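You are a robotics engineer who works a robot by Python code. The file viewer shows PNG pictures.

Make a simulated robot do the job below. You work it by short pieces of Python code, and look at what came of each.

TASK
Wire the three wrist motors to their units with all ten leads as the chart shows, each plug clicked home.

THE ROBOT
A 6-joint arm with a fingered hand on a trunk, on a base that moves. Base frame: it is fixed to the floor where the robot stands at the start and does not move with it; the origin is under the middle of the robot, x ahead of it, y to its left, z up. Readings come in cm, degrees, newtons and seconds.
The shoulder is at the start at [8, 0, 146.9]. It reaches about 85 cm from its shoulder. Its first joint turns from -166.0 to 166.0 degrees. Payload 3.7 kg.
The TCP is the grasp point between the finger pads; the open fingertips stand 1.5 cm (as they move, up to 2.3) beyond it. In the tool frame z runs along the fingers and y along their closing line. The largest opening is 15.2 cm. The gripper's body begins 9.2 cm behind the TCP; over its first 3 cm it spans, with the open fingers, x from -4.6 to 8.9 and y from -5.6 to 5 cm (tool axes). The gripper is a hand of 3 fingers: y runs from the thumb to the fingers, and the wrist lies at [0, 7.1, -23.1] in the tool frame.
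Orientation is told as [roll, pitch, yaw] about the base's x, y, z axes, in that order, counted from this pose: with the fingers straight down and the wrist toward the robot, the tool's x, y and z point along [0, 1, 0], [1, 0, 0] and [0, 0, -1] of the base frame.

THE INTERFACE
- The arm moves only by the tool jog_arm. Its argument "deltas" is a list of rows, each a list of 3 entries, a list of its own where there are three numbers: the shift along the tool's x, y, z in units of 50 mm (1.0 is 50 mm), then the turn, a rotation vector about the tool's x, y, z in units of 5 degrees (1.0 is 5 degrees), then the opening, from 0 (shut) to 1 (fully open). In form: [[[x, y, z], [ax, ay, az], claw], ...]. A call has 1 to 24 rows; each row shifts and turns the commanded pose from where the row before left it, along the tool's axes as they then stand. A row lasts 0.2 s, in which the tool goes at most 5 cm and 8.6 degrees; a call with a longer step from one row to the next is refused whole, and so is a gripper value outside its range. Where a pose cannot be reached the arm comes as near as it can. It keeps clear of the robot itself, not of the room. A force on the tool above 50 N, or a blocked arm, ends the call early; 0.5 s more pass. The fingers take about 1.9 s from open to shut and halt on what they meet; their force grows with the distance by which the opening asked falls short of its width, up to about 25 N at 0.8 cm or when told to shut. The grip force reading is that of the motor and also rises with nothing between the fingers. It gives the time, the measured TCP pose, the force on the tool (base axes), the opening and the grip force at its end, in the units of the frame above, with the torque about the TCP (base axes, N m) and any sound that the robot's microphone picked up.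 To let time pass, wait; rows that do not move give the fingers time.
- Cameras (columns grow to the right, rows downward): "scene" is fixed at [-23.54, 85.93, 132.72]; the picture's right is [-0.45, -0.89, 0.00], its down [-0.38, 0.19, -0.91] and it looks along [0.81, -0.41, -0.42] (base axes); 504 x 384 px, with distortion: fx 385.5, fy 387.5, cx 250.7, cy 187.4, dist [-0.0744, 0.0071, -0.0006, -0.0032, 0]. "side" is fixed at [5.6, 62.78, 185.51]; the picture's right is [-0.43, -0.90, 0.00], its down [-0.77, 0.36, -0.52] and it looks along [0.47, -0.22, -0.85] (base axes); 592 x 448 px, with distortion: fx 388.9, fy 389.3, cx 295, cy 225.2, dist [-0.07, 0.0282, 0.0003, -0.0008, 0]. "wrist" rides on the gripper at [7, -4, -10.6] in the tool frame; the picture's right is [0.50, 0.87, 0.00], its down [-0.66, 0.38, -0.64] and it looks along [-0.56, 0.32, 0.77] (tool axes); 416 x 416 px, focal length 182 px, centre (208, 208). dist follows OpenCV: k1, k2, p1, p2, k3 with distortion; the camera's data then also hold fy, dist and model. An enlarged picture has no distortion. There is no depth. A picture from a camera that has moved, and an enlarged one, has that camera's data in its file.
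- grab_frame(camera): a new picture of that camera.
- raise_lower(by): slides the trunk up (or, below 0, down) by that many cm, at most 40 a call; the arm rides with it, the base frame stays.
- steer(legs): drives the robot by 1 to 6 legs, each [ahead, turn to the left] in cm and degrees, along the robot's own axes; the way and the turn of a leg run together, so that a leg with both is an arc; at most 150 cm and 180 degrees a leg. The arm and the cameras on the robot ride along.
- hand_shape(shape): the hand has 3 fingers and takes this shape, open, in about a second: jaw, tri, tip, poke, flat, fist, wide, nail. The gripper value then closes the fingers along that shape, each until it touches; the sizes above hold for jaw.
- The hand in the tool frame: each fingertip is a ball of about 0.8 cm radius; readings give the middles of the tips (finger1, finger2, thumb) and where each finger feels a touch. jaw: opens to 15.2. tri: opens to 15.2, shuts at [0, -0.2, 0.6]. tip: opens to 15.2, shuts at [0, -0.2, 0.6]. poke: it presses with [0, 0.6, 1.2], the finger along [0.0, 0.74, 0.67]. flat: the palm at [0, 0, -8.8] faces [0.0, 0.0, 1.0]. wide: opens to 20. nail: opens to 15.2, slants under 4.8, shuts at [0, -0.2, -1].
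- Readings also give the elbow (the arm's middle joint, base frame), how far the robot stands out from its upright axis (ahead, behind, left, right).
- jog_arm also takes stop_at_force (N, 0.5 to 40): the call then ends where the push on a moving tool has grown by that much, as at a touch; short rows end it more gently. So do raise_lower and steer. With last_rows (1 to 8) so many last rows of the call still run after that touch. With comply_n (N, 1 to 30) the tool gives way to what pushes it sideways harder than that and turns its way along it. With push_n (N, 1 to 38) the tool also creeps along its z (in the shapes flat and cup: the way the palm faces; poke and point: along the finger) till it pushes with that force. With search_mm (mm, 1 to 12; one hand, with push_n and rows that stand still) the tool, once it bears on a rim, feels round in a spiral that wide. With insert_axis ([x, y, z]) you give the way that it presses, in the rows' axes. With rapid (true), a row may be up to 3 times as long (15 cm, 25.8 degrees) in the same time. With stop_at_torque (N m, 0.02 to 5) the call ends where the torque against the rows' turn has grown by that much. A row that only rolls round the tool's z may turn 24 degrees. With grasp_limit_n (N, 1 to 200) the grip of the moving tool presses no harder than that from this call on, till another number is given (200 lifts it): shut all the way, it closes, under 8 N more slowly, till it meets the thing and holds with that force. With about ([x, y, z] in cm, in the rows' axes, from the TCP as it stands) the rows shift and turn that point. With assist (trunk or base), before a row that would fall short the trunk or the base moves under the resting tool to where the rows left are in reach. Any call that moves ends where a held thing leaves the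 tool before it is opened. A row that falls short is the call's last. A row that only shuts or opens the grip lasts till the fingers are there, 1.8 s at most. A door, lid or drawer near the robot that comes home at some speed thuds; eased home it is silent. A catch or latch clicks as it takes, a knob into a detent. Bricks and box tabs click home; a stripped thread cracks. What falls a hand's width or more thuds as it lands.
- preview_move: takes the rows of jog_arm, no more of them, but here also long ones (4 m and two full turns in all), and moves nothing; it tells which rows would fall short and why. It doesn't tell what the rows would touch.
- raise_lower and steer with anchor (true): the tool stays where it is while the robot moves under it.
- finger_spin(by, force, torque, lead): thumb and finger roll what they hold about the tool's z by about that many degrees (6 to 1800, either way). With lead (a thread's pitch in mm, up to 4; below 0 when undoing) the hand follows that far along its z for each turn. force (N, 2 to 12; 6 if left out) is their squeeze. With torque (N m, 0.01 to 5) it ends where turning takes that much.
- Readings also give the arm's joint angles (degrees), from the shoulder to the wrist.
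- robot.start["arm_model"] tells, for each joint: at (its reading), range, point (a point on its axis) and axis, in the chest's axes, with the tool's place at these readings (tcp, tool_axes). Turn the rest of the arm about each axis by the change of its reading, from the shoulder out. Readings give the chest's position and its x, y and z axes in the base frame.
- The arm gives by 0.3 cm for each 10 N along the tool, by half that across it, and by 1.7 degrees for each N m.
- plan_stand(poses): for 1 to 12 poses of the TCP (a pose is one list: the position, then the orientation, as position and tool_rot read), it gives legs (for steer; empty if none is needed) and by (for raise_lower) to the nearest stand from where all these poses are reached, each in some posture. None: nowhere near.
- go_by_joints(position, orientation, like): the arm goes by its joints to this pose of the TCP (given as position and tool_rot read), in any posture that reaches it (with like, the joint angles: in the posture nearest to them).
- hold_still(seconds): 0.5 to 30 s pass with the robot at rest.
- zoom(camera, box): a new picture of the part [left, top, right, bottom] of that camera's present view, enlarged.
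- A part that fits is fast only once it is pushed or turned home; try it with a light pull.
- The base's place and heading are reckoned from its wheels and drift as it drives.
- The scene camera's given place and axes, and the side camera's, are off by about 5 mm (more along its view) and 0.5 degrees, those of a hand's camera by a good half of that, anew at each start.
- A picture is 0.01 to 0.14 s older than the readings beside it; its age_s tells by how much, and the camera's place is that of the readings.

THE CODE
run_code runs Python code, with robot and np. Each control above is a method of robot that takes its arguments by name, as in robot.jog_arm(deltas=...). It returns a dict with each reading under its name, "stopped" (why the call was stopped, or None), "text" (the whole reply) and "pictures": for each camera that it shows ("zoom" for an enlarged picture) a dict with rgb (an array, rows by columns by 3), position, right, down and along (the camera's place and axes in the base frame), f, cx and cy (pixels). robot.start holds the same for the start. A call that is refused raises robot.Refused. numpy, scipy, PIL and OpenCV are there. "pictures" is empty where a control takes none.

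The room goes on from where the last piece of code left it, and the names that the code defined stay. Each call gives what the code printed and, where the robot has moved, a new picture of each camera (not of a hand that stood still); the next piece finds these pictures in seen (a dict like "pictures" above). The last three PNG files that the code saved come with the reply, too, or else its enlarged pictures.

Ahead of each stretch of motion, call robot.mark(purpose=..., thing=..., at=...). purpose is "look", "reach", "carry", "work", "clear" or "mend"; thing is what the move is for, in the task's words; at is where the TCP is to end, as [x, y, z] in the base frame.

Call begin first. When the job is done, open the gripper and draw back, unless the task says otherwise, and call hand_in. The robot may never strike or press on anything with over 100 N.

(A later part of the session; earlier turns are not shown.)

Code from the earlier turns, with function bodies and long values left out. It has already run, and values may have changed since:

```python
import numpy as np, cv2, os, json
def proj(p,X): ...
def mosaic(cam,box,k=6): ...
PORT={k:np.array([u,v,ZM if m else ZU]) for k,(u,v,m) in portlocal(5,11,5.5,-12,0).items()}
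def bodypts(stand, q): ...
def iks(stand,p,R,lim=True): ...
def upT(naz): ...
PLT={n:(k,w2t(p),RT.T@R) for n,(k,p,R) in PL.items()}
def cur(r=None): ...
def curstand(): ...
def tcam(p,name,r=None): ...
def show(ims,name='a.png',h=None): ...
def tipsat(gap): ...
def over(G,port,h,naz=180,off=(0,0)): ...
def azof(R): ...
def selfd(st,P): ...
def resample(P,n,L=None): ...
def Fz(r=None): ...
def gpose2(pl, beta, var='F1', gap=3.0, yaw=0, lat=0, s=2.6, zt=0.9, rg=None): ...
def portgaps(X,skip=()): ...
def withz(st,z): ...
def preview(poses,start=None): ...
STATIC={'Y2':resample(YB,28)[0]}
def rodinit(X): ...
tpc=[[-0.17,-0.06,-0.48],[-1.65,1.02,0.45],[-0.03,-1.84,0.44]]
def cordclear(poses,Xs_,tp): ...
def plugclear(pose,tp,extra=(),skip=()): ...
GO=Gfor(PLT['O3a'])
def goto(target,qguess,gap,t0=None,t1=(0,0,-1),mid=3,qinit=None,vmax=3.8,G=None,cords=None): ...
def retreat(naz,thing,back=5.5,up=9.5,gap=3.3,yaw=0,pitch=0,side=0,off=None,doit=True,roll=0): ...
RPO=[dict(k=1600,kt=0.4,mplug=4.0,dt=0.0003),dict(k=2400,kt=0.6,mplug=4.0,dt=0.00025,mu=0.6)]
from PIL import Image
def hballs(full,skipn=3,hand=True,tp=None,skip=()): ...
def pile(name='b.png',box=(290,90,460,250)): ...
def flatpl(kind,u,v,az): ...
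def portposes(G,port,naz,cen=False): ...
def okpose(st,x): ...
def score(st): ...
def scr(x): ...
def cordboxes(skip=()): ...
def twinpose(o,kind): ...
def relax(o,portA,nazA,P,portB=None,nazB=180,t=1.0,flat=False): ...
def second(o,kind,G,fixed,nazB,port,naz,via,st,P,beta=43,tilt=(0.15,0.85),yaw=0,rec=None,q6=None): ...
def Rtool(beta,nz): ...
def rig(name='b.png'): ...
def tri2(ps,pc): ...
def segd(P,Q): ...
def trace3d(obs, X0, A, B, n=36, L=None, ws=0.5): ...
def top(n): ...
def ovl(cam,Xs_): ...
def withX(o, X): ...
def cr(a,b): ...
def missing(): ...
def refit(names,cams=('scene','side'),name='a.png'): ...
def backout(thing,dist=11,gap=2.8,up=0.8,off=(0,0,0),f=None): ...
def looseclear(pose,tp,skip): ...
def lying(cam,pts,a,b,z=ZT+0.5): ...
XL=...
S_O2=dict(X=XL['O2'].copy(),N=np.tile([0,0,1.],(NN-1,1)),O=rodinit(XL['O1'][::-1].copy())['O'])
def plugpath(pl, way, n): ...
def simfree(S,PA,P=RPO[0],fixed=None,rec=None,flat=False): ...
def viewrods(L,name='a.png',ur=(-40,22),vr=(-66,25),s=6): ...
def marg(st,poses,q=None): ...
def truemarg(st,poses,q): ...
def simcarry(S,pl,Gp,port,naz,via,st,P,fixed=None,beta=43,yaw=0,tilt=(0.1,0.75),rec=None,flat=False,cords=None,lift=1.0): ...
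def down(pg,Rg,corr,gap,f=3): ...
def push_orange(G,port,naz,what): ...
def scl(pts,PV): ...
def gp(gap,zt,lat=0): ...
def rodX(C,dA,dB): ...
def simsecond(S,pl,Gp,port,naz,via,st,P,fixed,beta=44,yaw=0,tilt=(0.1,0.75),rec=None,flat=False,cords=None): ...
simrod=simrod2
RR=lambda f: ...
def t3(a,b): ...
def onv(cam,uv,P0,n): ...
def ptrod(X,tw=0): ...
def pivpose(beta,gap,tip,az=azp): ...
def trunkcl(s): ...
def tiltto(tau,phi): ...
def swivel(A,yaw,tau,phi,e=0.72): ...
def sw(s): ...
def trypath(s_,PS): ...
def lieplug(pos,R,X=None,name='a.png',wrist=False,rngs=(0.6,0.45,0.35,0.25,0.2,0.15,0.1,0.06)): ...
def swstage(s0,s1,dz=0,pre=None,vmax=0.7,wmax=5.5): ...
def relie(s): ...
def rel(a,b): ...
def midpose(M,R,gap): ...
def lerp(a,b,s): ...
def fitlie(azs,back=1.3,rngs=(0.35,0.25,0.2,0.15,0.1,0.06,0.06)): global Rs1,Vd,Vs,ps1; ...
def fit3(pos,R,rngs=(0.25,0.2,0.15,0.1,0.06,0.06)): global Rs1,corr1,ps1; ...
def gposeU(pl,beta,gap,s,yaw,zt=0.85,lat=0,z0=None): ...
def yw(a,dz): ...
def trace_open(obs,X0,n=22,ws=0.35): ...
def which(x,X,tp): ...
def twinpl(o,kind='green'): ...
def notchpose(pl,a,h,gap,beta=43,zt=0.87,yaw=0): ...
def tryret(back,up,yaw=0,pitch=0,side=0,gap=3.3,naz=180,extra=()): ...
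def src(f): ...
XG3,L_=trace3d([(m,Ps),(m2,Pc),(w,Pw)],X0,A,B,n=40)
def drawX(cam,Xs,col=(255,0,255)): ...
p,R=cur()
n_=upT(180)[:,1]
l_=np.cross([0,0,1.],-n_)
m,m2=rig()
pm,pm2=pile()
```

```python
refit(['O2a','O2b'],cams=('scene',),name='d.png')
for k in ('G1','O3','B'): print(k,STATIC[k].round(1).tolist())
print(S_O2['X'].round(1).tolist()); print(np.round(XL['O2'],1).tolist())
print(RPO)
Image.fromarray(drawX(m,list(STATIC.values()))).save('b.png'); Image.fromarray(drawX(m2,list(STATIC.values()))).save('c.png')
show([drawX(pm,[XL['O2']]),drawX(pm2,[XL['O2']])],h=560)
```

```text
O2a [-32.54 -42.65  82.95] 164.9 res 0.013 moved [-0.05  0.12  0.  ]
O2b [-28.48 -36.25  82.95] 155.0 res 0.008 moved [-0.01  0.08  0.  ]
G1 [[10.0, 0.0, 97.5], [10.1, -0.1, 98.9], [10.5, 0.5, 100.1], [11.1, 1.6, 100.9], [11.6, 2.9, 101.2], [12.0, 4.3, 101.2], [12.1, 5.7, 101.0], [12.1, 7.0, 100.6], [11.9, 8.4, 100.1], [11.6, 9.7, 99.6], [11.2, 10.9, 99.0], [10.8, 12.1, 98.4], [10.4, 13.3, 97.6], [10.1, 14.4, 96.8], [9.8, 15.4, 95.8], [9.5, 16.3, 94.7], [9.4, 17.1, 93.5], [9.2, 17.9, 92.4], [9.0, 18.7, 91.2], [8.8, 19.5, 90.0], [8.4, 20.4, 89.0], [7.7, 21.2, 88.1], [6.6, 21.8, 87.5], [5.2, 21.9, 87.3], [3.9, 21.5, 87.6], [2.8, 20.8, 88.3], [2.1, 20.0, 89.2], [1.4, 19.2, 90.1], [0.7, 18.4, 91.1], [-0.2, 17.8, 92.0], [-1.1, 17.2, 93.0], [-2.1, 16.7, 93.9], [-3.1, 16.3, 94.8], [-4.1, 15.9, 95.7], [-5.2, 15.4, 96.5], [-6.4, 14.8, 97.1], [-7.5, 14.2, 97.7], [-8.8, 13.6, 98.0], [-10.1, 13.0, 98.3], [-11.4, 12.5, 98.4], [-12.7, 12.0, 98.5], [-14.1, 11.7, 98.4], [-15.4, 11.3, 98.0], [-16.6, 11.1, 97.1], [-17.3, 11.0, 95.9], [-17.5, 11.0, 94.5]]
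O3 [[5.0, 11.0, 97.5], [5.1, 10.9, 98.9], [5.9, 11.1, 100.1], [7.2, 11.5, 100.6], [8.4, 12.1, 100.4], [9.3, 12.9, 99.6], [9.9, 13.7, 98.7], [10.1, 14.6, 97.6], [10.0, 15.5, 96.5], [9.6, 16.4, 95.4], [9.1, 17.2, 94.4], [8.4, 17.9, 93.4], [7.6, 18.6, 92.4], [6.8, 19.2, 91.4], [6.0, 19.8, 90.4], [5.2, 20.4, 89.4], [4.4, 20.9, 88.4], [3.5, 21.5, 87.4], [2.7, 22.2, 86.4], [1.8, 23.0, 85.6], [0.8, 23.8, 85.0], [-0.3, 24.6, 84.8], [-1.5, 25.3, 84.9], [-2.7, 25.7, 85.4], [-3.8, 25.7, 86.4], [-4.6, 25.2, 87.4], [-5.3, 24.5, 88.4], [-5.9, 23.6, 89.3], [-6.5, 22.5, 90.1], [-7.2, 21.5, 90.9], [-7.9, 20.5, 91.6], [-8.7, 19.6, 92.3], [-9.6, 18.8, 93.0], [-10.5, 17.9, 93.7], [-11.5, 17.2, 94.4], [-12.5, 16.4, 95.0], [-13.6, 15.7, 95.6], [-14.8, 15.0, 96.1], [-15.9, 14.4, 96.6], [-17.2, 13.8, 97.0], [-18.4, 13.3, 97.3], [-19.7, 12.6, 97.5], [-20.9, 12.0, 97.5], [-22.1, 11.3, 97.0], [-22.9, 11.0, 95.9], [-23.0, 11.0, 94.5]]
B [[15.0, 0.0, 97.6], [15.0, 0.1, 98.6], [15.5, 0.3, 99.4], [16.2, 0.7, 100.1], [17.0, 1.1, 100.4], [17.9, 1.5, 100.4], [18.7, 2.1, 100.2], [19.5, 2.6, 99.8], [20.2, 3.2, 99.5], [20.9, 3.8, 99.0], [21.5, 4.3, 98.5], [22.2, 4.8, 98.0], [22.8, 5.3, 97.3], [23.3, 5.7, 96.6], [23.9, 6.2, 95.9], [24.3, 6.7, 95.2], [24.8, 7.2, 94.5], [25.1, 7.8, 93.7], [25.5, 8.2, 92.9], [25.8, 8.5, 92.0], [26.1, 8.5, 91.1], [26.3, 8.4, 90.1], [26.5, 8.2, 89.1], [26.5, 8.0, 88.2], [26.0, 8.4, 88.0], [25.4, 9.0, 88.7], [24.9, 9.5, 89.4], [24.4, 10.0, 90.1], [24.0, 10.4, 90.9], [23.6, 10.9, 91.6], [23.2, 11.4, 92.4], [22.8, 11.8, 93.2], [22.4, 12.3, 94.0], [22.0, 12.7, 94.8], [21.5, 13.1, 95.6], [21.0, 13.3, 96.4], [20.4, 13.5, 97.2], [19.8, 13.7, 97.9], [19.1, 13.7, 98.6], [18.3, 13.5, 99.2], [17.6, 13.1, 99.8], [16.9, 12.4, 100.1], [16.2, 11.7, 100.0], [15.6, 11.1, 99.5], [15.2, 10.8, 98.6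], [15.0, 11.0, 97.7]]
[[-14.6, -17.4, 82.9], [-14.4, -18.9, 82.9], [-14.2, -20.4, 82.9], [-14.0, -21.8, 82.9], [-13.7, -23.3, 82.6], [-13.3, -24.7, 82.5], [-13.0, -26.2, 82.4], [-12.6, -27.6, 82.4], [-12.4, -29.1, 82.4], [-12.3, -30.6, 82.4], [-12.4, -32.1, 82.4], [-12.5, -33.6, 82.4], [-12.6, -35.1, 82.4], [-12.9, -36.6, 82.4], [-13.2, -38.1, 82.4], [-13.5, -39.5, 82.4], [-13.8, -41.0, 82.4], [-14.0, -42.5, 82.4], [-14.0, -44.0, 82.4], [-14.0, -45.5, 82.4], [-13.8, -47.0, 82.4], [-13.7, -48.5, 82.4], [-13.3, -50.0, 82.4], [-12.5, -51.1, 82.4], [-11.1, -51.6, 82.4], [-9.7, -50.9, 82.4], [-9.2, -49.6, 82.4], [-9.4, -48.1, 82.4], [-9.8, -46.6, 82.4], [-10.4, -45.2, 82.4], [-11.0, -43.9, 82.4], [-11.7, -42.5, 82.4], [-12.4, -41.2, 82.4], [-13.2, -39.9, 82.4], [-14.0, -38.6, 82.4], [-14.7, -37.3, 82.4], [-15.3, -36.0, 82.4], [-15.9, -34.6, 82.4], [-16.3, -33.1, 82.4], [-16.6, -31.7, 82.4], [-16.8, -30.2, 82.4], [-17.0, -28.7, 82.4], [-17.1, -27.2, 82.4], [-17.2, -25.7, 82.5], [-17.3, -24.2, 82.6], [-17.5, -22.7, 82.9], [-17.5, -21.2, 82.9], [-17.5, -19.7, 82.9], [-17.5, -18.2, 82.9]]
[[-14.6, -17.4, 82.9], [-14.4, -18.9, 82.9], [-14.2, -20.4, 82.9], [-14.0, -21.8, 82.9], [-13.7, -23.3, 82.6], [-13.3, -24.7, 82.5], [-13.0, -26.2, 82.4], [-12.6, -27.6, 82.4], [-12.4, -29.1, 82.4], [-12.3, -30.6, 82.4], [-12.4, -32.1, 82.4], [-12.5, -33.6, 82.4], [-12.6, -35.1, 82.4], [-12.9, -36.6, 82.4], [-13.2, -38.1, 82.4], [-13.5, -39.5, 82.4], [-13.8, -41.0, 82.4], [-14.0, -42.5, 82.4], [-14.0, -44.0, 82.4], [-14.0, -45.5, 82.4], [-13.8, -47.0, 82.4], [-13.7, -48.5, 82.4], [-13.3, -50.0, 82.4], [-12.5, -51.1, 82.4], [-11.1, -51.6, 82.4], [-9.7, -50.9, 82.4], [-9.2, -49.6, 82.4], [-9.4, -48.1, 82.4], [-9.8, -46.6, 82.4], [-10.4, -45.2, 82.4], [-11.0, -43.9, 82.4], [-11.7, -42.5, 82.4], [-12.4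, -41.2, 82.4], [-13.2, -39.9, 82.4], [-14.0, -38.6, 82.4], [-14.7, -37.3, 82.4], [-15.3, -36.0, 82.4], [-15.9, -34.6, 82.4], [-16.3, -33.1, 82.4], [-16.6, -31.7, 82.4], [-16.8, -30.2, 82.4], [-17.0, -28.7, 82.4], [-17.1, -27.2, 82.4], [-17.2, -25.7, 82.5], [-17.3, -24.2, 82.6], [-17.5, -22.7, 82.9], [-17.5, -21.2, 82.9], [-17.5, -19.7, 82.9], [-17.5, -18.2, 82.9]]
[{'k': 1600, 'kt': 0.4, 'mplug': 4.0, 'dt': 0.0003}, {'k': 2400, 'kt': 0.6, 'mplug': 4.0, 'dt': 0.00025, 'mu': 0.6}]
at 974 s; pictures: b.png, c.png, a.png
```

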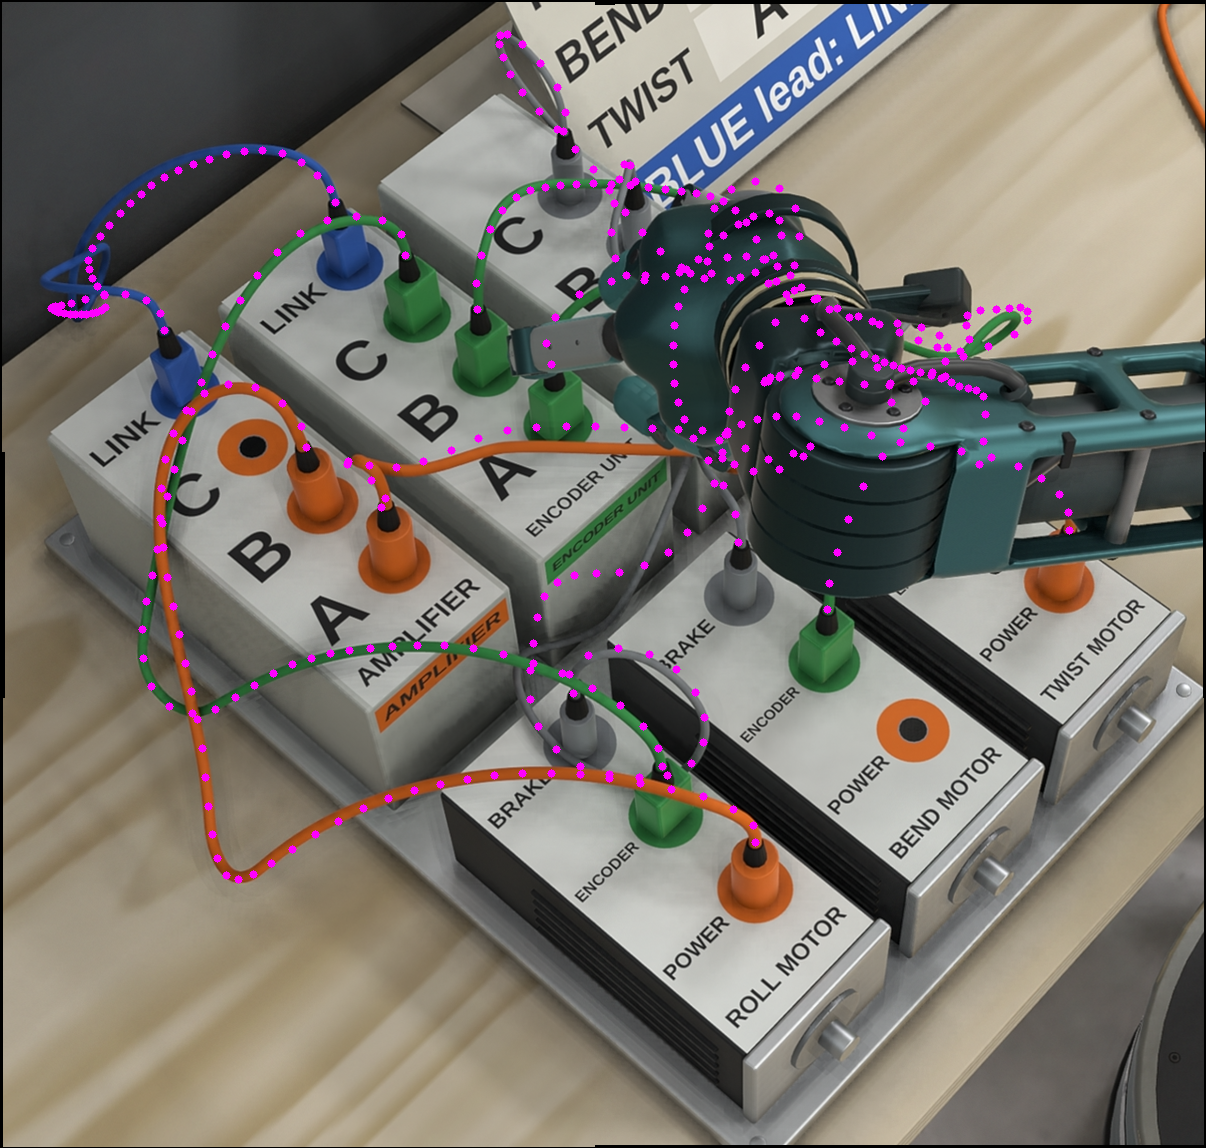

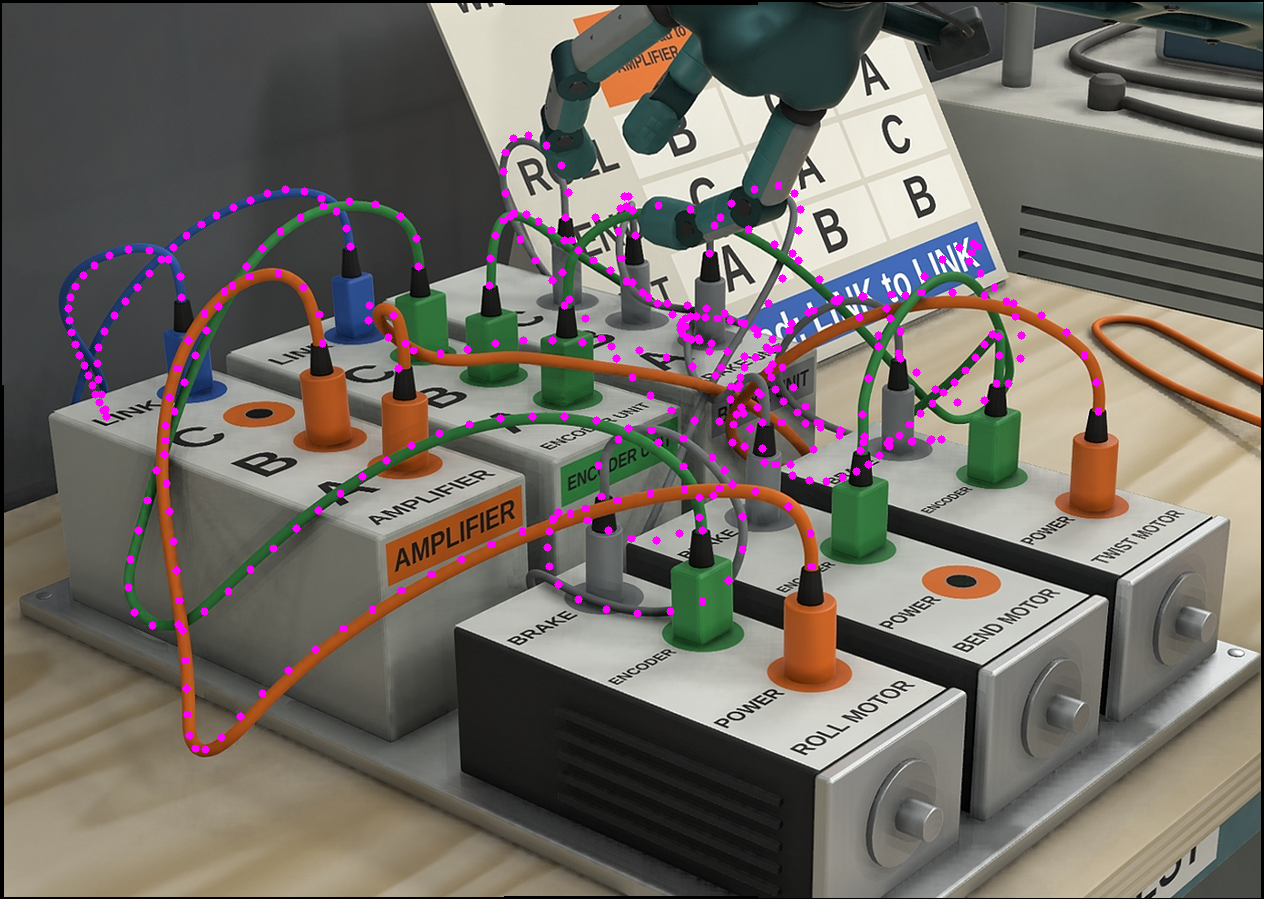

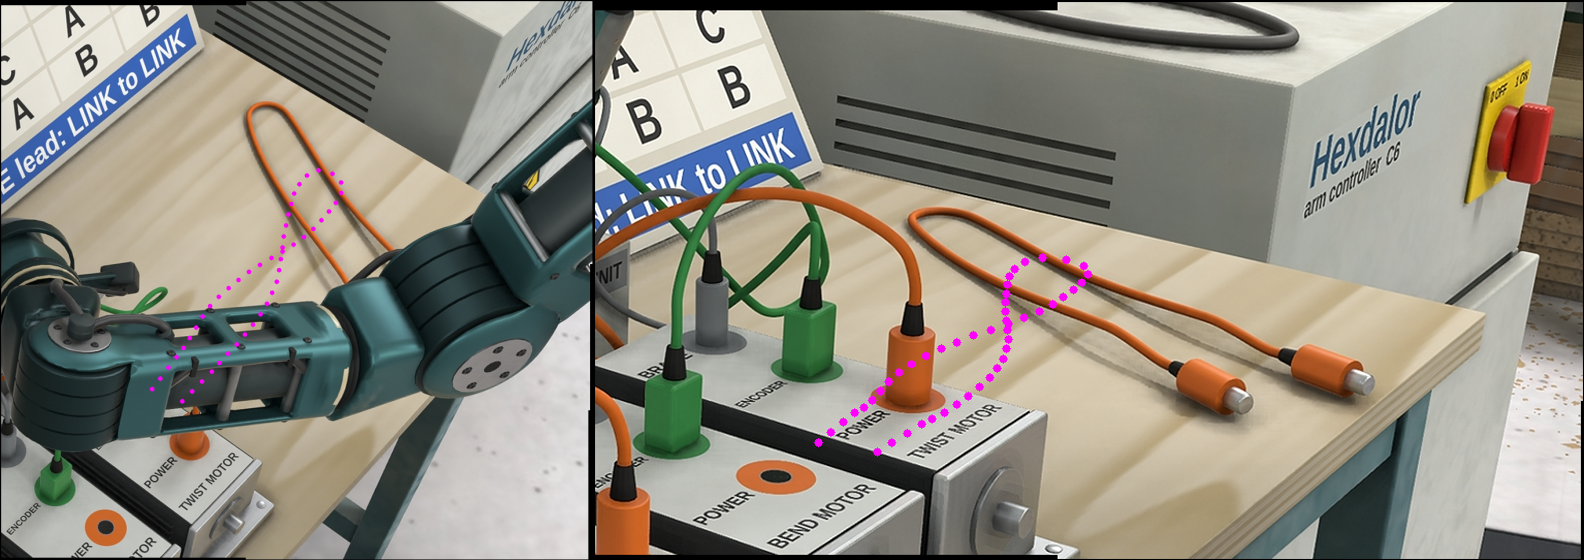

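```python
Ps=[(598,487),(570,445),(530,395),(490,345),(458,295),(438,250),(428,210),(432,190),(448,180),(470,180),(490,195),(510,222),(535,260),(565,305),(600,350),(640,395),(675,430)]
Pb=[(597,1343),(570,1328),(545,1308),(515,1295),(470,1278),(420,1257),(375,1232),(340,1207),(328,1192),(338,1184),(365,1183),(400,1191),(440,1210),(490,1235),(550,1263),(610,1283),(655,1298),(685,1317),(710,1329)]
sc_=pm2['rgb'].shape[1]/pm['rgb'].shape[1]; Pc=[(x*sc_,(y-pm['rgb'].shape[0])*sc_) for x,y in Pb]
pb,pa=PLT['O2b'],PLT['O2a']
A=(pb[1]-4.65*pb[2][:,2],-pb[2][:,2]); B=(pa[1]-4.65*pa[2][:,2],-pa[2][:,2])
X0=np.array([A[0],(-15,-42,83.5),(-5,-48,83.5),(1,-53,82.5),(2,-57,82.5),(-2,-57.5,82.5),(-10,-53,83),(-20,-47,83.5),B[0]],float)
XO2,L_=trace3d([(pm,Ps),(pm2,Pc)],X0,A,B,n=44,ws=0.3); print(L_); print(XO2.round(1).tolist())
show([drawX(pm,[XO2]),drawX(pm2,[XO2])],h=560)
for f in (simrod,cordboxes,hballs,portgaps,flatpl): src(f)
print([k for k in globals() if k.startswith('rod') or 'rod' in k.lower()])
```

```text
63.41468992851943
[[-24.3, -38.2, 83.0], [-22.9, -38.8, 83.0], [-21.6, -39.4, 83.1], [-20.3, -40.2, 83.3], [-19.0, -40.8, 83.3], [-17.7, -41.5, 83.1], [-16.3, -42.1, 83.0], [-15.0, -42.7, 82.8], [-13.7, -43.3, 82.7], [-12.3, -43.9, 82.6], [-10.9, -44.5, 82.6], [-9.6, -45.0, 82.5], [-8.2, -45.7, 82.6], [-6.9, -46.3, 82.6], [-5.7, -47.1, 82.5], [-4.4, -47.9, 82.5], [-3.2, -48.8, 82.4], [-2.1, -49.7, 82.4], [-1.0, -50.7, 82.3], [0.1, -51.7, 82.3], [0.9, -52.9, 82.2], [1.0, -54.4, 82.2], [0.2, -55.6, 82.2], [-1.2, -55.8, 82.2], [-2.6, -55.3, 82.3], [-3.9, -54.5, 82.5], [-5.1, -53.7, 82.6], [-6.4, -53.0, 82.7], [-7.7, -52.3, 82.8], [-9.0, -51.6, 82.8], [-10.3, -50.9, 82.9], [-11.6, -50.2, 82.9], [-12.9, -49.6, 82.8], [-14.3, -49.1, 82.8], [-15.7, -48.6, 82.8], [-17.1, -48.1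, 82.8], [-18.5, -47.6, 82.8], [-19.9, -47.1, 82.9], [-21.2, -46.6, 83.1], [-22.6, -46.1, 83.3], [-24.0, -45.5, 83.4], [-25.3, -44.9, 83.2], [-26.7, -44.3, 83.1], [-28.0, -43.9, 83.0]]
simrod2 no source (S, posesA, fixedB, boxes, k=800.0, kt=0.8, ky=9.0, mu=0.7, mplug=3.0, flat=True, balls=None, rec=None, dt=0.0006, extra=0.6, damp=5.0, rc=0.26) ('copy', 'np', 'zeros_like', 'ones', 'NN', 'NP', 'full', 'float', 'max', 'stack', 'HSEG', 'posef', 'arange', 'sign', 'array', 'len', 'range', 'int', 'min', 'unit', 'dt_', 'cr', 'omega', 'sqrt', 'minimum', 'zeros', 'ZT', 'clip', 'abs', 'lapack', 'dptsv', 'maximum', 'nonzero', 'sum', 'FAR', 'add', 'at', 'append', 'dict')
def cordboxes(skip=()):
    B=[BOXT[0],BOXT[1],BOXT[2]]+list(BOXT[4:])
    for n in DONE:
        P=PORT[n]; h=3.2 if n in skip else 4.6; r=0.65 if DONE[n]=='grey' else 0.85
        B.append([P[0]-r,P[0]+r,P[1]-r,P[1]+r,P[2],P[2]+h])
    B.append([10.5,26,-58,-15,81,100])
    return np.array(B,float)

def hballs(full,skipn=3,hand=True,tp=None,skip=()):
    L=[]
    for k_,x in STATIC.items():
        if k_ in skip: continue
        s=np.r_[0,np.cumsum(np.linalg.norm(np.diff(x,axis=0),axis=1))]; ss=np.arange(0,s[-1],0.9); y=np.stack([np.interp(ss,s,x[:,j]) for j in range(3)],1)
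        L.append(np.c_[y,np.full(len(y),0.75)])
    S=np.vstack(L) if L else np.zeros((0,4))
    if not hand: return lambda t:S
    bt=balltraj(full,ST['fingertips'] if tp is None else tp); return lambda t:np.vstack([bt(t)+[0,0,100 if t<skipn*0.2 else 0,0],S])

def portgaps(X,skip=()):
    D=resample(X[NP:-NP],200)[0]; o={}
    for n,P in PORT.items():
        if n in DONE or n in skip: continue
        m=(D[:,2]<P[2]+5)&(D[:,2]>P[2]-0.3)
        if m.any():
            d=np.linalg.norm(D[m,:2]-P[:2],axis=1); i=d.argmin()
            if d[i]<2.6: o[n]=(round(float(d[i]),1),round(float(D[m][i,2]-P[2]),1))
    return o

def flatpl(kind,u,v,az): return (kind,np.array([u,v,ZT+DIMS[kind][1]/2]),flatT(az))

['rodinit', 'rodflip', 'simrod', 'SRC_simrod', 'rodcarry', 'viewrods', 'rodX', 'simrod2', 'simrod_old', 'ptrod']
at 974 s; pictures: a.png
```

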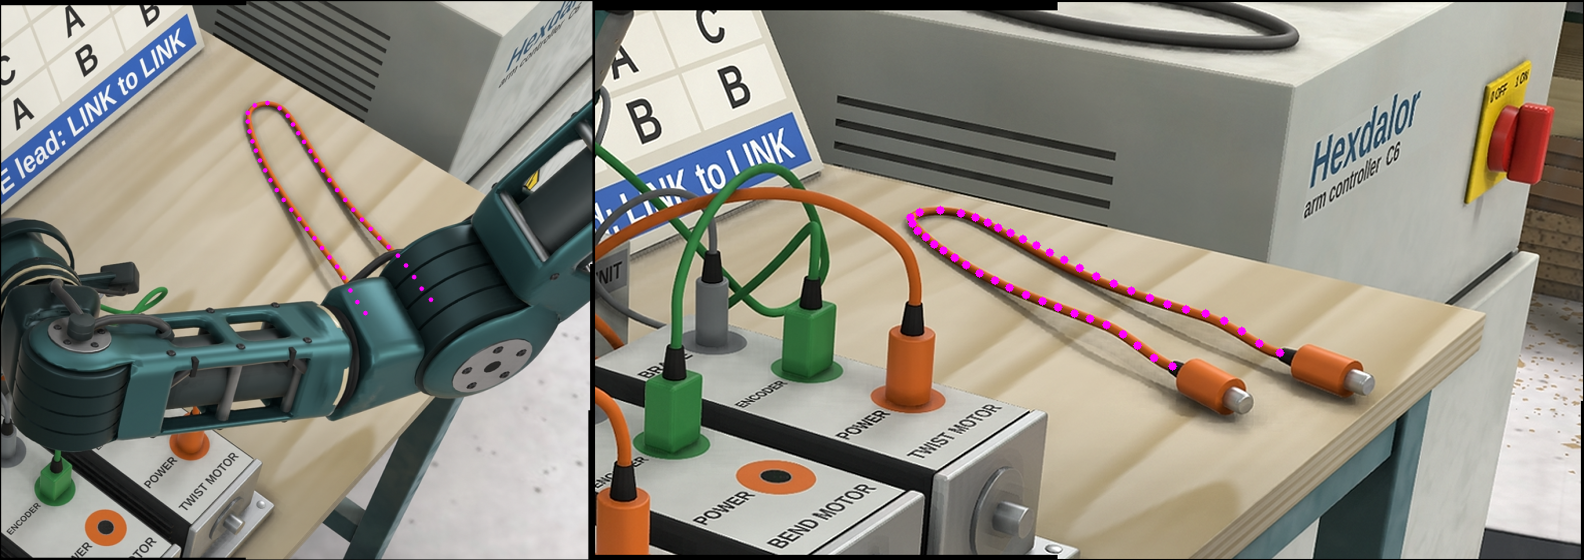

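```python
import os,time
print(os.cpu_count())
st=curstand()
XL['O2']=rodX(XO2,pb[2][:,2],pa[2][:,2]); SO2=rodinit(XL['O2']); print(SO2['X'][[0,1,2,3,-4,-3,-2,-1]].round(1))
t0=time.time(); rec1=[]
via1=[(-27,-35,90),(-26,-27,97),(-27,-15,100),(-26,-5,98)]
o1,f1_=simcarry(SO2,PLT['O2b'],GO,'bendP',185,via1,st,dict(RPO[0],dt=0.0002),rec=rec1)
print(time.time()-t0)
viewrods([[rec1[i]] for i in np.linspace(0,len(rec1)-1,6).astype(int)])
print([x[-1].round(1).tolist() for x in rec1[::2]])
```

```text
2
[[-28.3 -36.3  83. ]
 [-27.  -36.9  83. ]
 [-25.6 -37.6  83. ]
 [-24.3 -38.2  83. ]
 [-28.  -43.9  83. ]
 [-29.5 -43.5  83. ]
 [-30.9 -43.1  83. ]
 [-32.4 -42.7  83. ]]
  rows 26 margins [113.  59.  26.  91.   4.  41.] hand 6.4 arm 8.5 maxdq 12 end [ -51.    9.   80.  -67. -111.  -43.]
   [[-28, -36, 84], [-28, -36, 86], [-27, -35, 89], [-26, -33, 93], [-26, -27, 97], [-26, -20, 99], [-27, -12, 100], [-25, -3, 97], [-23, 0, 93]]
   [[-23, 0, 90], [-23, 0, 94], [-22, -1, 99], [-19, -4, 101], [-16, -7, 102], [-13, -10, 100], [-12, -13, 98], [-10, -16, 94], [-8, -17, 91], [-12, -19, 89], [-15, -21, 88], [-18, -24, 86], [-21, -27, 84], [-23, -31, 83], [-25, -35, 83], [-28, -39, 83], [-29, -43, 83]] {}
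78.9022958278656
[[-32.4, -42.7, 82.9], [-32.3, -42.5, 82.7], [-32.3, -42.5, 82.7], [-32.3, -42.4, 82.7], [-32.2, -42.2, 82.7], [-32.3, -42.3, 82.8], [-32.3, -44.2, 82.7], [-32.0, -45.0, 82.7], [-31.2, -45.8, 82.7], [-31.0, -45.8, 82.7], [-30.7, -45.5, 82.7], [-30.4, -45.1, 82.7], [-30.3, -44.6, 82.7], [-30.0, -44.0, 82.7], [-29.7, -43.4, 82.7], [-29.4, -42.8, 82.7], [-29.4, -42.7, 82.7]]
at 974 s; pictures: a.png
```

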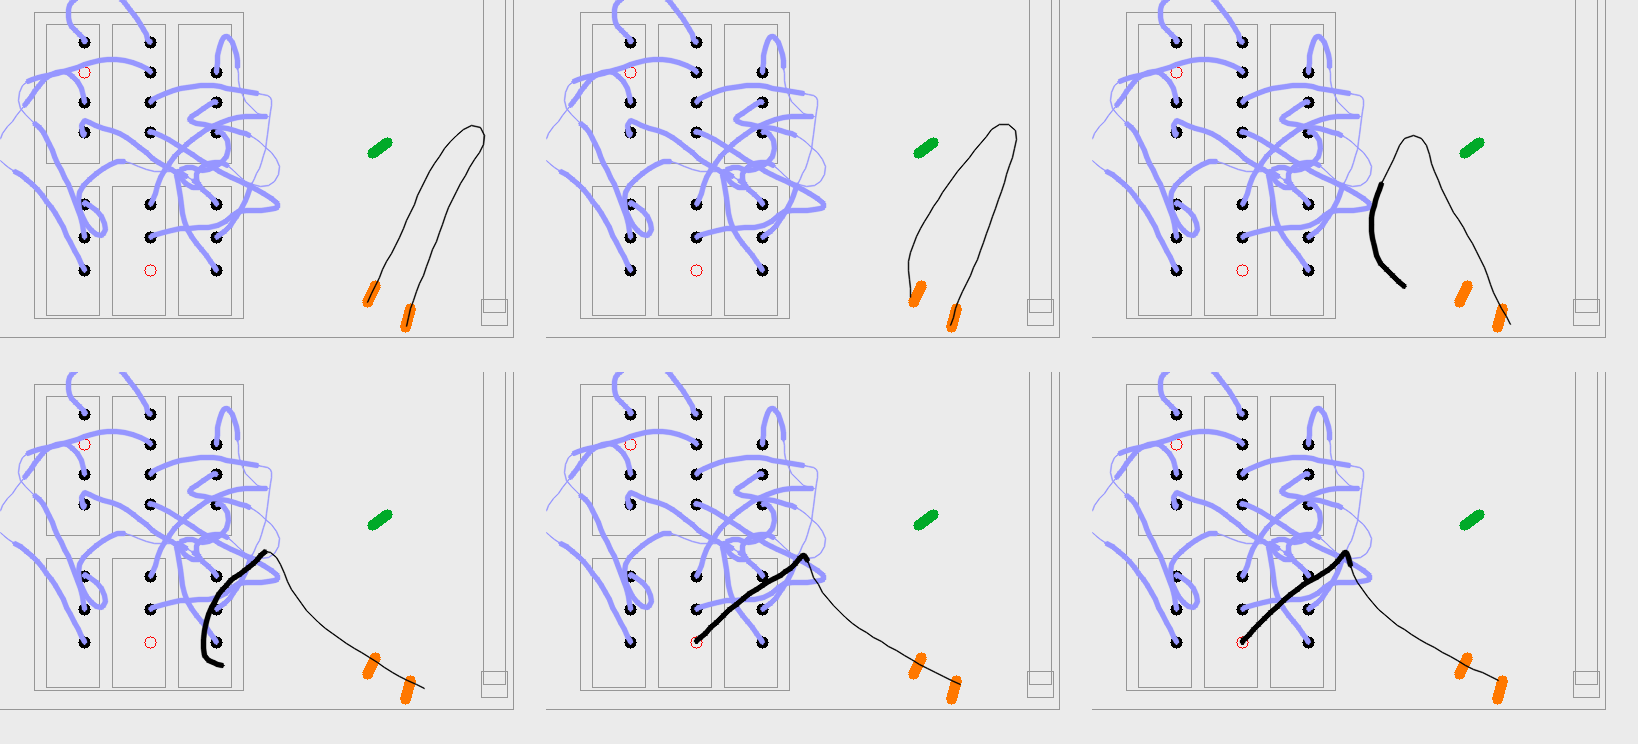

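```python
Pc=[(862,450),(866,390),(882,335),(910,290),(945,272),(975,282),(998,310),(1010,350),(1005,390),(985,412),(960,418),(935,405),(915,380),(880,345),(830,305),(790,268),(750,240),(640,213),(605,222),(580,245),(568,280),(567,305)]
Ps=[(562,318),(600,292),(905,347),(940,353),(975,353),(1005,338),(1018,320),(1008,314),(985,330),(965,352),(829,600)]
A=(PORT['encA']+[0,0,4.7],np.array([0,0,1.])); B=(PORT['bendE']+[0,0,4.7],np.array([0,0,1.]))
XG3,L_=trace3d([(m,Ps),(m2,Pc)],STATIC['G3'],A,B,n=40,L=63); print(L_,XG3[::2].round(1).tolist()); STATIC['G3']=XG3
PLT.pop('G3a',None); PLT.pop('G3b',None); print(PLT.keys())
print('G2',STATIC['G2'][::2].round(1).tolist())
def view3(Xs_,cam,cols=((255,0,255),(0,255,255),(255,255,0),(255,0,0))):
    im=cam['rgb'].copy()
    for X,c_ in zip(Xs_,cols*5):
        cv2.polylines(im,[proj(cam,X).astype(np.int32)],False,c_,3,cv2.LINE_AA)
    return im
t0=time.time(); rec2=[]
via2=[(-27,-35,90),(-26,-29,98),(-26,-17,103),(-25,-5,101)]
o2,f2_=simcarry(SO2,PLT['O2b'],GO,'bendP',185,via2,st,dict(RPO[1],dt=0.00018),rec=rec2)
print(time.time()-t0)
viewrods([[rec2[i]] for i in np.linspace(0,len(rec2)-1,6).astype(int)])
print([x[-1].round(1).tolist() for x in rec2[::2]])
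m3=tcam(mosaic('scene',[180,90,420,220],k=4),'scene')
Image.fromarray(view3([o1['X'],o2['X'],XG3],m3)).save('b.png')
```

```text
63.512634671431144 [[0.0, 0.0, 97.6], [-0.1, -1.2, 100.5], [-1.7, -3.7, 101.7], [-3.6, -6.3, 101.0], [-5.3, -8.6, 99.4], [-6.7, -10.6, 97.2], [-8.0, -12.6, 95.0], [-8.9, -14.9, 92.8], [-9.2, -17.1, 90.4], [-10.0, -19.5, 88.4], [-11.6, -21.4, 89.8], [-12.4, -20.5, 92.7], [-12.6, -18.4, 95.2], [-12.9, -16.1, 97.4], [-14.6, -14.2, 99.4], [-16.1, -11.5, 100.4], [-16.5, -8.3, 100.7], [-16.3, -5.1, 100.4], [-16.6, -2.3, 98.7], [-17.2, -0.4, 96.1]]
dict_keys(['O2a', 'O2b'])
G2 [[-17.5, -11.0, 94.5], [-16.5, -12.4, 96.3], [-14.8, -14.0, 95.1], [-13.2, -14.9, 93.1], [-11.4, -15.9, 91.2], [-9.6, -16.6, 89.4], [-7.8, -17.4, 87.5], [-6.0, -18.2, 85.6], [-4.0, -19.0, 83.9], [-1.7, -19.4, 82.6], [1.0, -19.7, 82.1], [3.5, -20.1, 83.0], [5.2, -20.3, 85.1], [6.1, -19.5, 87.5], [6.4, -17.9, 89.6], [6.7, -15.9, 91.5], [7.1, -13.9, 93.2], [7.5, -11.8, 94.9], [7.8, -9.6, 96.5], [7.7, -7.4, 98.1], [7.2, -5.1, 99.5], [6.4, -2.6, 100.0], [5.4, -0.5, 98.7]]
  rows 28 margins [113.  60.  24.  84.   4.  38.] hand 6.3 arm 8.1 maxdq 13 end [ -51.    9.   80.  -67. -111.  -43.]
   [[-28, -36, 84], [-28, -36, 86], [-27, -36, 88], [-27, -34, 92], [-26, -30, 97], [-26, -24, 101], [-26, -17, 103], [-25, -8, 102], [-24, -1, 96], [-23, 0, 92]]
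   [[-23, 0, 90], [-23, 0, 94], [-22, -1, 98], [-20, -4, 101], [-17, -8, 102], [-14, -11, 100], [-11, -14, 98], [-9, -16, 95], [-6, -19, 93], [-9, -21, 90], [-12, -23, 88], [-16, -25, 86], [-18, -28, 84], [-21, -32, 83], [-24, -35, 83], [-27, -39, 83], [-29, -42, 83]] {}
81.32766032218933
[[-32.4, -42.7, 82.9], [-32.4, -42.6, 82.8], [-32.4, -42.6, 82.8], [-32.4, -42.4, 82.8], [-32.6, -42.8, 82.8], [-32.6, -43.8, 82.8], [-32.4, -44.7, 82.8], [-31.9, -45.4, 82.8], [-31.6, -45.7, 82.7], [-30.8, -44.7, 82.7], [-29.5, -42.6, 82.7], [-29.5, -42.5, 82.7], [-29.5, -42.5, 82.7], [-29.5, -42.5, 82.7], [-29.4, -42.4, 82.7], [-29.4, -42.4, 82.7], [-29.4, -42.3, 82.7], [-29.4, -42.3, 82.7], [-29.4, -42.3, 82.7]]
at 974 s; pictures: a.png, b.png
```

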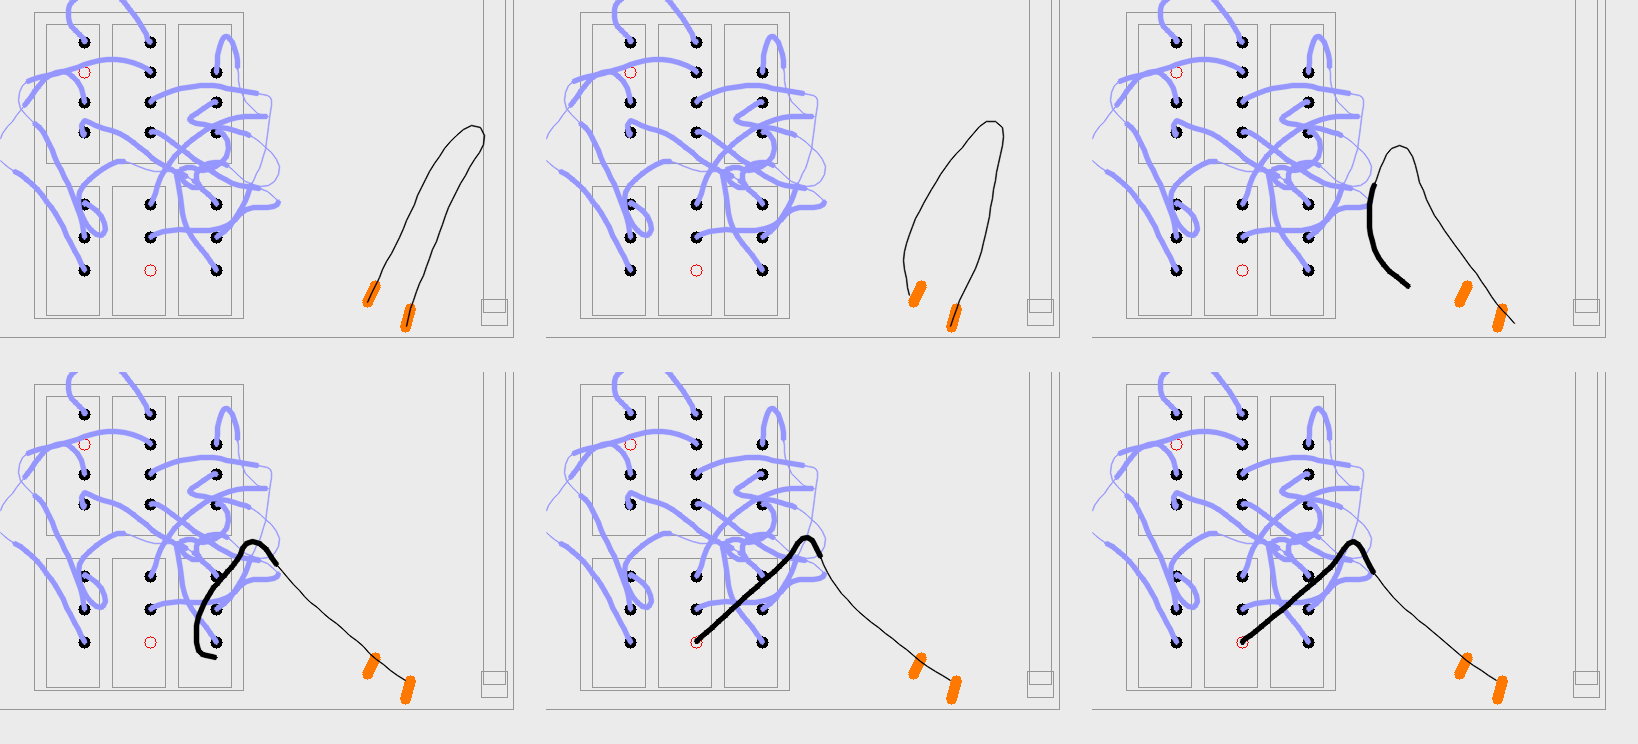

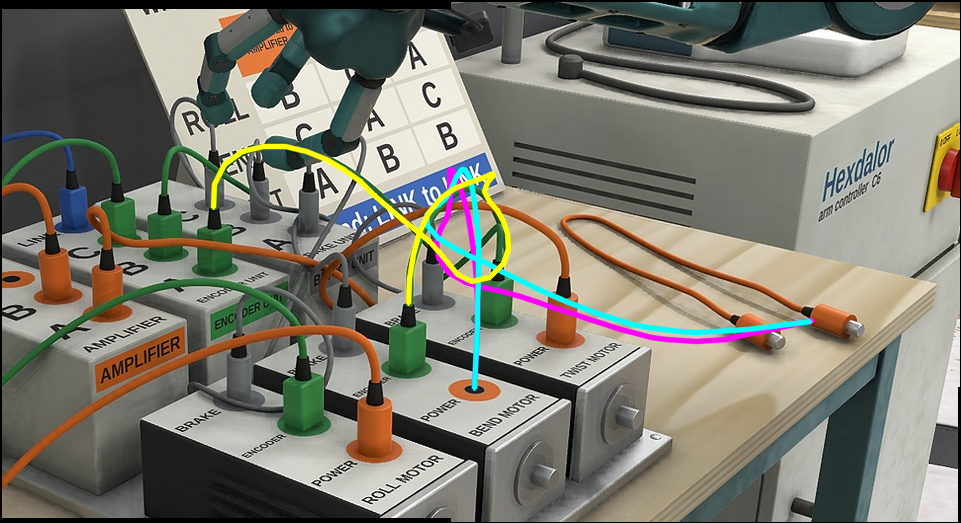

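```python
for naz in (170,180,190,200,210):
    out=[]
    for h in (2.6,0.8,-1):
        e=over(GO,'bendP',h,naz); q=[q for q in iks(st,*e) if q[4]<0 and abs(q[0])<120][0]
        out.append((q.round().astype(int).tolist(),(selfd(st,bodypts(st,q)[0])-bodypts(st,q)[1]).min().round(1)))
    e=over(GO,'bendP',0,naz)
    print(naz,out,'plugs',plugclear(e,tpc),plugclear(e,tipsat(3.4)),'cords',cordclear([e],list(STATIC.values()),tipsat(3.4)))
t0=time.time(); rec3=[]
via3=[(-25,-36,89),(-23,-31,96),(-24,-19,102),(-25,-6,100.5)]
o3,f3_=simcarry(SO2,PLT['O2b'],GO,'bendP',185,via3,st,dict(RPO[0],dt=0.0002),rec=rec3)
viewrods([[rec3[i]] for i in np.linspace(0,len(rec3)-1,6).astype(int)])
print([x[-1].round(1).tolist() for x in rec3[::2]])
```

```text
Traceback (most recent call last):
  File "code665", line 4, in <module>
    e=over(GO,'bendP',h,naz); q=[q for q in iks(st,*e) if q[4]<0 and abs(q[0])<120][0]
                                ~~~~~~~~~~~~~~~~~~~~~~~~~~~~~~~~~~~~~~~~~~~~~~~~~~~^^^
IndexError: list index out of range
at 974 s; pictures: none, as the robot has not moved
```

```python
for naz in (170,180,190,200,210):
    out=[]
    for h in (2.6,0.8,-1):
        e=over(GO,'bendP',h,naz); Q_=[q for q in iks(st,*e) if q[4]<0 and abs(q[0])<120]
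        if not Q_: out.append(None); continue
        q=Q_[0]; out.append((q.round().astype(int).tolist(),(selfd(st,bodypts(st,q)[0])-bodypts(st,q)[1]).min().round(1)))
    e=over(GO,'bendP',0,naz)
    print(naz,out,'plugs',plugclear(e,tpc),plugclear(e,tipsat(3.4)),'cords',cordclear([e],list(STATIC.values()),tipsat(3.4)))
t0=time.time(); rec3=[]
via3=[(-25,-36,89),(-23,-31,96),(-24,-19,102),(-25,-6,100.5)]
o3,f3_=simcarry(SO2,PLT['O2b'],GO,'bendP',190,via3,st,dict(RPO[0],dt=0.0002),rec=rec3)
viewrods([[rec3[i]] for i in np.linspace(0,len(rec3)-1,6).astype(int)])
print([x[-1].round(1).tolist() for x in rec3[::2]])
```

```text
170 [None, None, None] plugs 3.6 3.3 cords [4.7]
180 [None, ([-51, 13, 71, -64, -113, -35], np.float64(7.5)), ([-51, 14, 65, -63, -111, -31], np.float64(7.5))] plugs 3.9 3.7 cords [5.1]
190 [([-51, 6, 84, -68, -107, -46], np.float64(7.5)), ([-51, 7, 80, -67, -106, -42], np.float64(7.5)), ([-51, 8, 75, -66, -104, -38], np.float64(7.5))] plugs 3.6 3.3 cords [4.7]
200 [([-50, 0, 91, -69, -98, -51], np.float64(7.5)), ([-50, 1, 87, -69, -96, -47], np.float64(7.5)), ([-50, 1, 82, -68, -95, -43], np.float64(7.5))] plugs 3.3 2.9 cords [4.2]
210 [([-48, -5, 98, -69, -87, -55], np.float64(7.5)), ([-48, -5, 93, -69, -85, -52], np.float64(7.5)), ([-48, -4, 89, -70, -84, -48], np.float64(7.5))] plugs 3.0 2.5 cords [3.8]
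  rows 28 margins [111.  61.  29.  81.   5.  43.] hand 6.3 arm 7.4 maxdq 11 end [ -51.    6.   84.  -68. -107.  -46.]
   [[-28, -36, 84], [-27, -36, 85], [-26, -36, 88], [-24, -35, 92], [-23, -30, 97], [-23, -24, 100], [-24, -17, 102], [-25, -8, 101], [-24, -1, 96], [-23, 0, 92]]
   [[-23, 0, 90], [-23, 0, 94], [-22, -2, 98], [-20, -5, 101], [-17, -8, 102], [-14, -12, 100], [-12, -14, 97], [-10, -16, 94], [-8, -18, 90], [-11, -19, 88], [-15, -21, 87], [-18, -24, 85], [-21, -27, 84], [-23, -31, 83], [-25, -35, 82], [-27, -39, 83], [-29, -43, 83]] {}
[[-32.4, -42.7, 82.9], [-32.3, -42.5, 82.7], [-32.3, -42.5, 82.7], [-32.3, -42.5, 82.7], [-32.3, -42.4, 82.7], [-32.2, -42.2, 82.7], [-32.4, -43.3, 82.8], [-32.1, -44.6, 82.7], [-31.7, -45.3, 82.7], [-31.2, -45.8, 82.7], [-30.8, -45.7, 82.7], [-30.5, -45.3, 82.7], [-30.5, -45.2, 82.7], [-30.4, -45.1, 82.7], [-30.0, -44.7, 82.7], [-29.4, -43.5, 82.7], [-29.1, -42.6, 82.7], [-29.1, -42.6, 82.7]]
at 974 s; pictures: a.png
```

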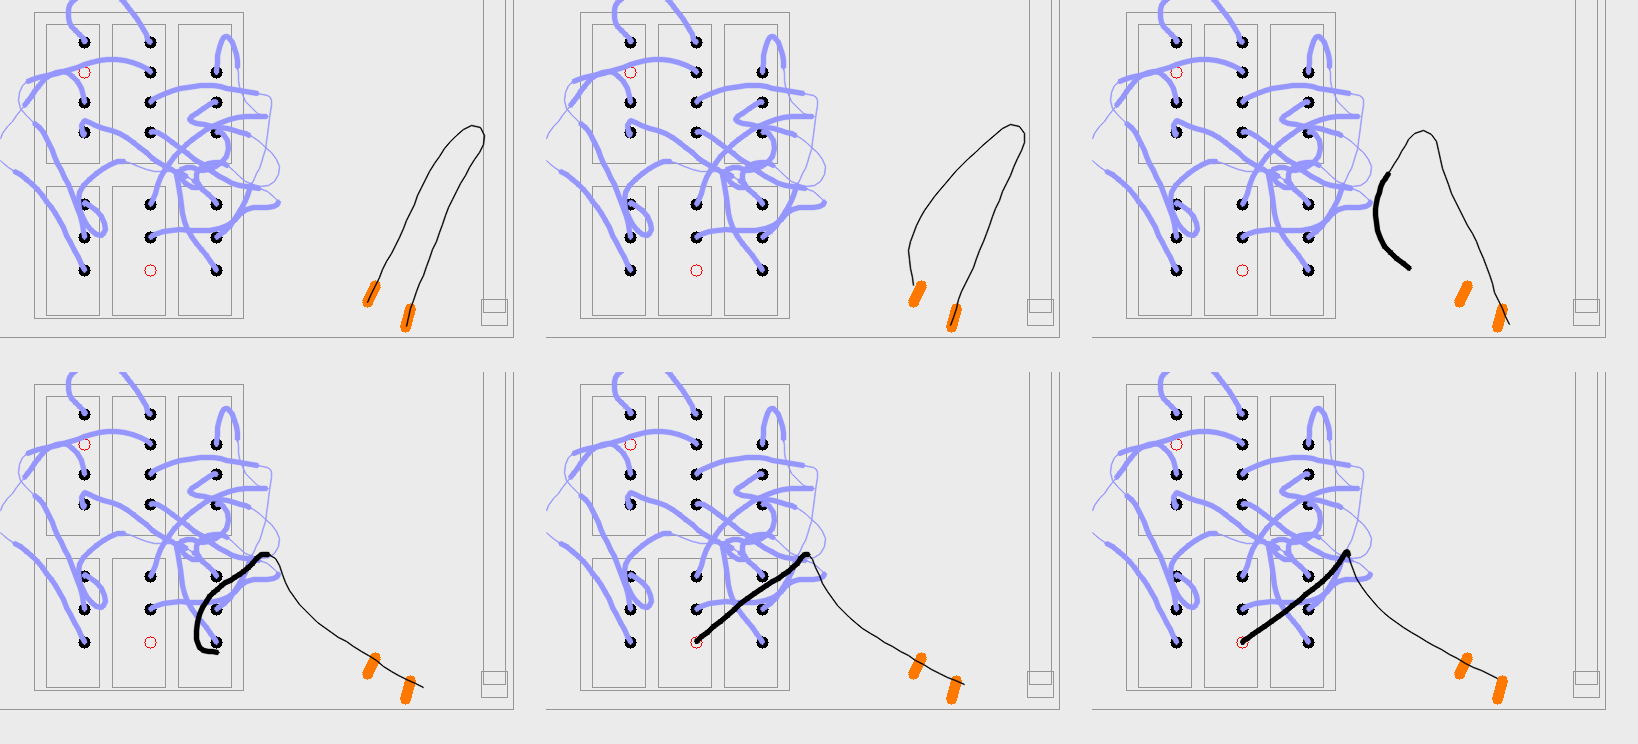

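```python
for o in (o1,o2,o3):
    tw=twinpl(o,'orange'); print(tw[1].round(1),round(azof(tw[2])))
for zc in (146.6,142,138):
    s_=withz(st,zc)
    for az in (200,220,240,260):
        pg,Rg=gpose2(flatpl('orange',-29.3,-42.6,az),43,gap=3.05,s=2.25); b=okpose(s_,(pg,Rg))
        print(zc,az,None if b is None else (round(float(b[0]),1),b[1].round().astype(int).tolist()))
for zc in (142,139,136,133):
    s_=withz(st,zc)
    for naz in (180,200,215,230,245):
        out=[]
        for h in (2.6,-1):
            b=okpose(s_,over(GO,'ampC',h,naz)); out.append(None if b is None else (round(float(b[0]),1),b[1].round().astype(int).tolist()))
        print(zc,naz,out)
```

```text
[-29.4 -42.7  83. ] -115
[-29.4 -42.3  83. ] -124
[-29.1 -42.6  83. ] -115
146.6 200 (24.4, [32, 7, 66, -40, -84, -148])
146.6 220 (14.3, [24, -1, 76, -42, -78, -158])
146.6 240 (4.5, [17, -10, 85, -42, -69, -167])
146.6 260 None
142 200 (17.1, [32, 4, 80, -40, -93, -155])
142 220 (7.2, [24, -3, 89, -41, -86, -165])
142 240 None
142 260 None
138 200 (11.2, [32, 3, 90, -41, -99, -161])
138 220 (1.4, [24, -4, 99, -41, -92, -171])
138 240 None
138 260 (-10.2, [12, -23, 114, -36, -72, 169])
142 180 [None, None]
142 200 [None, None]
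142 215 [(10.6, [-12, 47, 31, -72, -43, -56]), None]
142 230 [(22.1, [-6, 42, 42, -55, -27, -81]), None]
142 245 [(18.2, [0, 44, 38, -11, -13, -130]), None]
139 180 [None, None]
139 200 [None, None]
139 215 [(23.8, [-12, 44, 44, -63, -47, -69]), (6.3, [-12, 49, 26, -76, -42, -52])]
139 230 [(31.7, [-6, 40, 52, -44, -32, -93]), (19.6, [-6, 42, 40, -58, -26, -77])]
139 245 [(28.9, [0, 42, 49, -7, -21, -135]), None]
136 180 [None, None]
136 200 [(9.7, [-16, 54, 30, -70, -63, -55]), None]
136 215 [(32.2, [-12, 43, 52, -57, -51, -78]), (21.8, [-12, 45, 42, -65, -46, -67])]
136 230 [(38.8, [-6, 40, 59, -38, -37, -101]), (30.1, [-6, 40, 50, -46, -31, -91])]
136 245 [(35.8, [0, 41, 56, -5, -28, -136]), (27.1, [0, 42, 47, -7, -20, -134])]
133 180 [None, None]
133 200 [(21.0, [-16, 52, 41, -66, -67, -65]), (6.1, [-16, 55, 26, -71, -62, -53])]
133 215 [(38.5, [-12, 43, 58, -53, -54, -85]), (30.7, [-12, 43, 51, -58, -50, -76])]
133 230 [(44.4, [-6, 40, 64, -34, -42, -107]), (37.6, [-6, 40, 58, -39, -36, -100])]
133 245 [(34.8, [0, 41, 62, -4, -34, -137]), (35.0, [0, 41, 55, -5, -27, -136])]
at 974 s; pictures: none, as the robot has not moved
```

```python
pl=PLT['O2b']; gap=3.05
pg,Rg=gpose2(pl,43,gap=gap,s=2.25); hv=(pg+[0,0,2.2],Rg); b=okpose(st,hv); print(b)
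poses,c=goto(hv,b[1],gap,t0=(-0.2,-0.3,1))
print(preview(poses),len(poses))
print(cordclear(poses,list(STATIC.values()),tipsat(gap)))
print(cordclear([(pg,Rg)],[XO2[2:]],tipsat(gap)), looseclear if False else '')
```

```text
(np.float64(10.259402979308021), array([  41.92459958,   16.58303626,   58.57103862,  -28.33188407,
       -104.74059702, -120.62656131]))
  rows 20 margins [122.  80.  57.  90.   4.  51.] hand 6.1 arm 7.1 maxdq 9 end [  42.   17.   59.  -28. -105. -121.]
   [[-6, 2, 107], [-8, -7, 107], [-10, -17, 103], [-14, -27, 99], [-20, -34, 93], [-25, -37, 89], [-27, -37, 86]]
   finger clearance 2.58 self 7.5
   preview: every row is in reach
True 20
[6.4, 6.8, 6.5, 5.2, 4.6, 3.2, 3.5, 4.1, 3.7, 4.0, 4.3, 5.3, 6.9, 8.0, 9.0, 10.2, 11.8, 13.8, 14.9, 15.0]
[1.5]
at 974 s; pictures: scene, wrist, side
```

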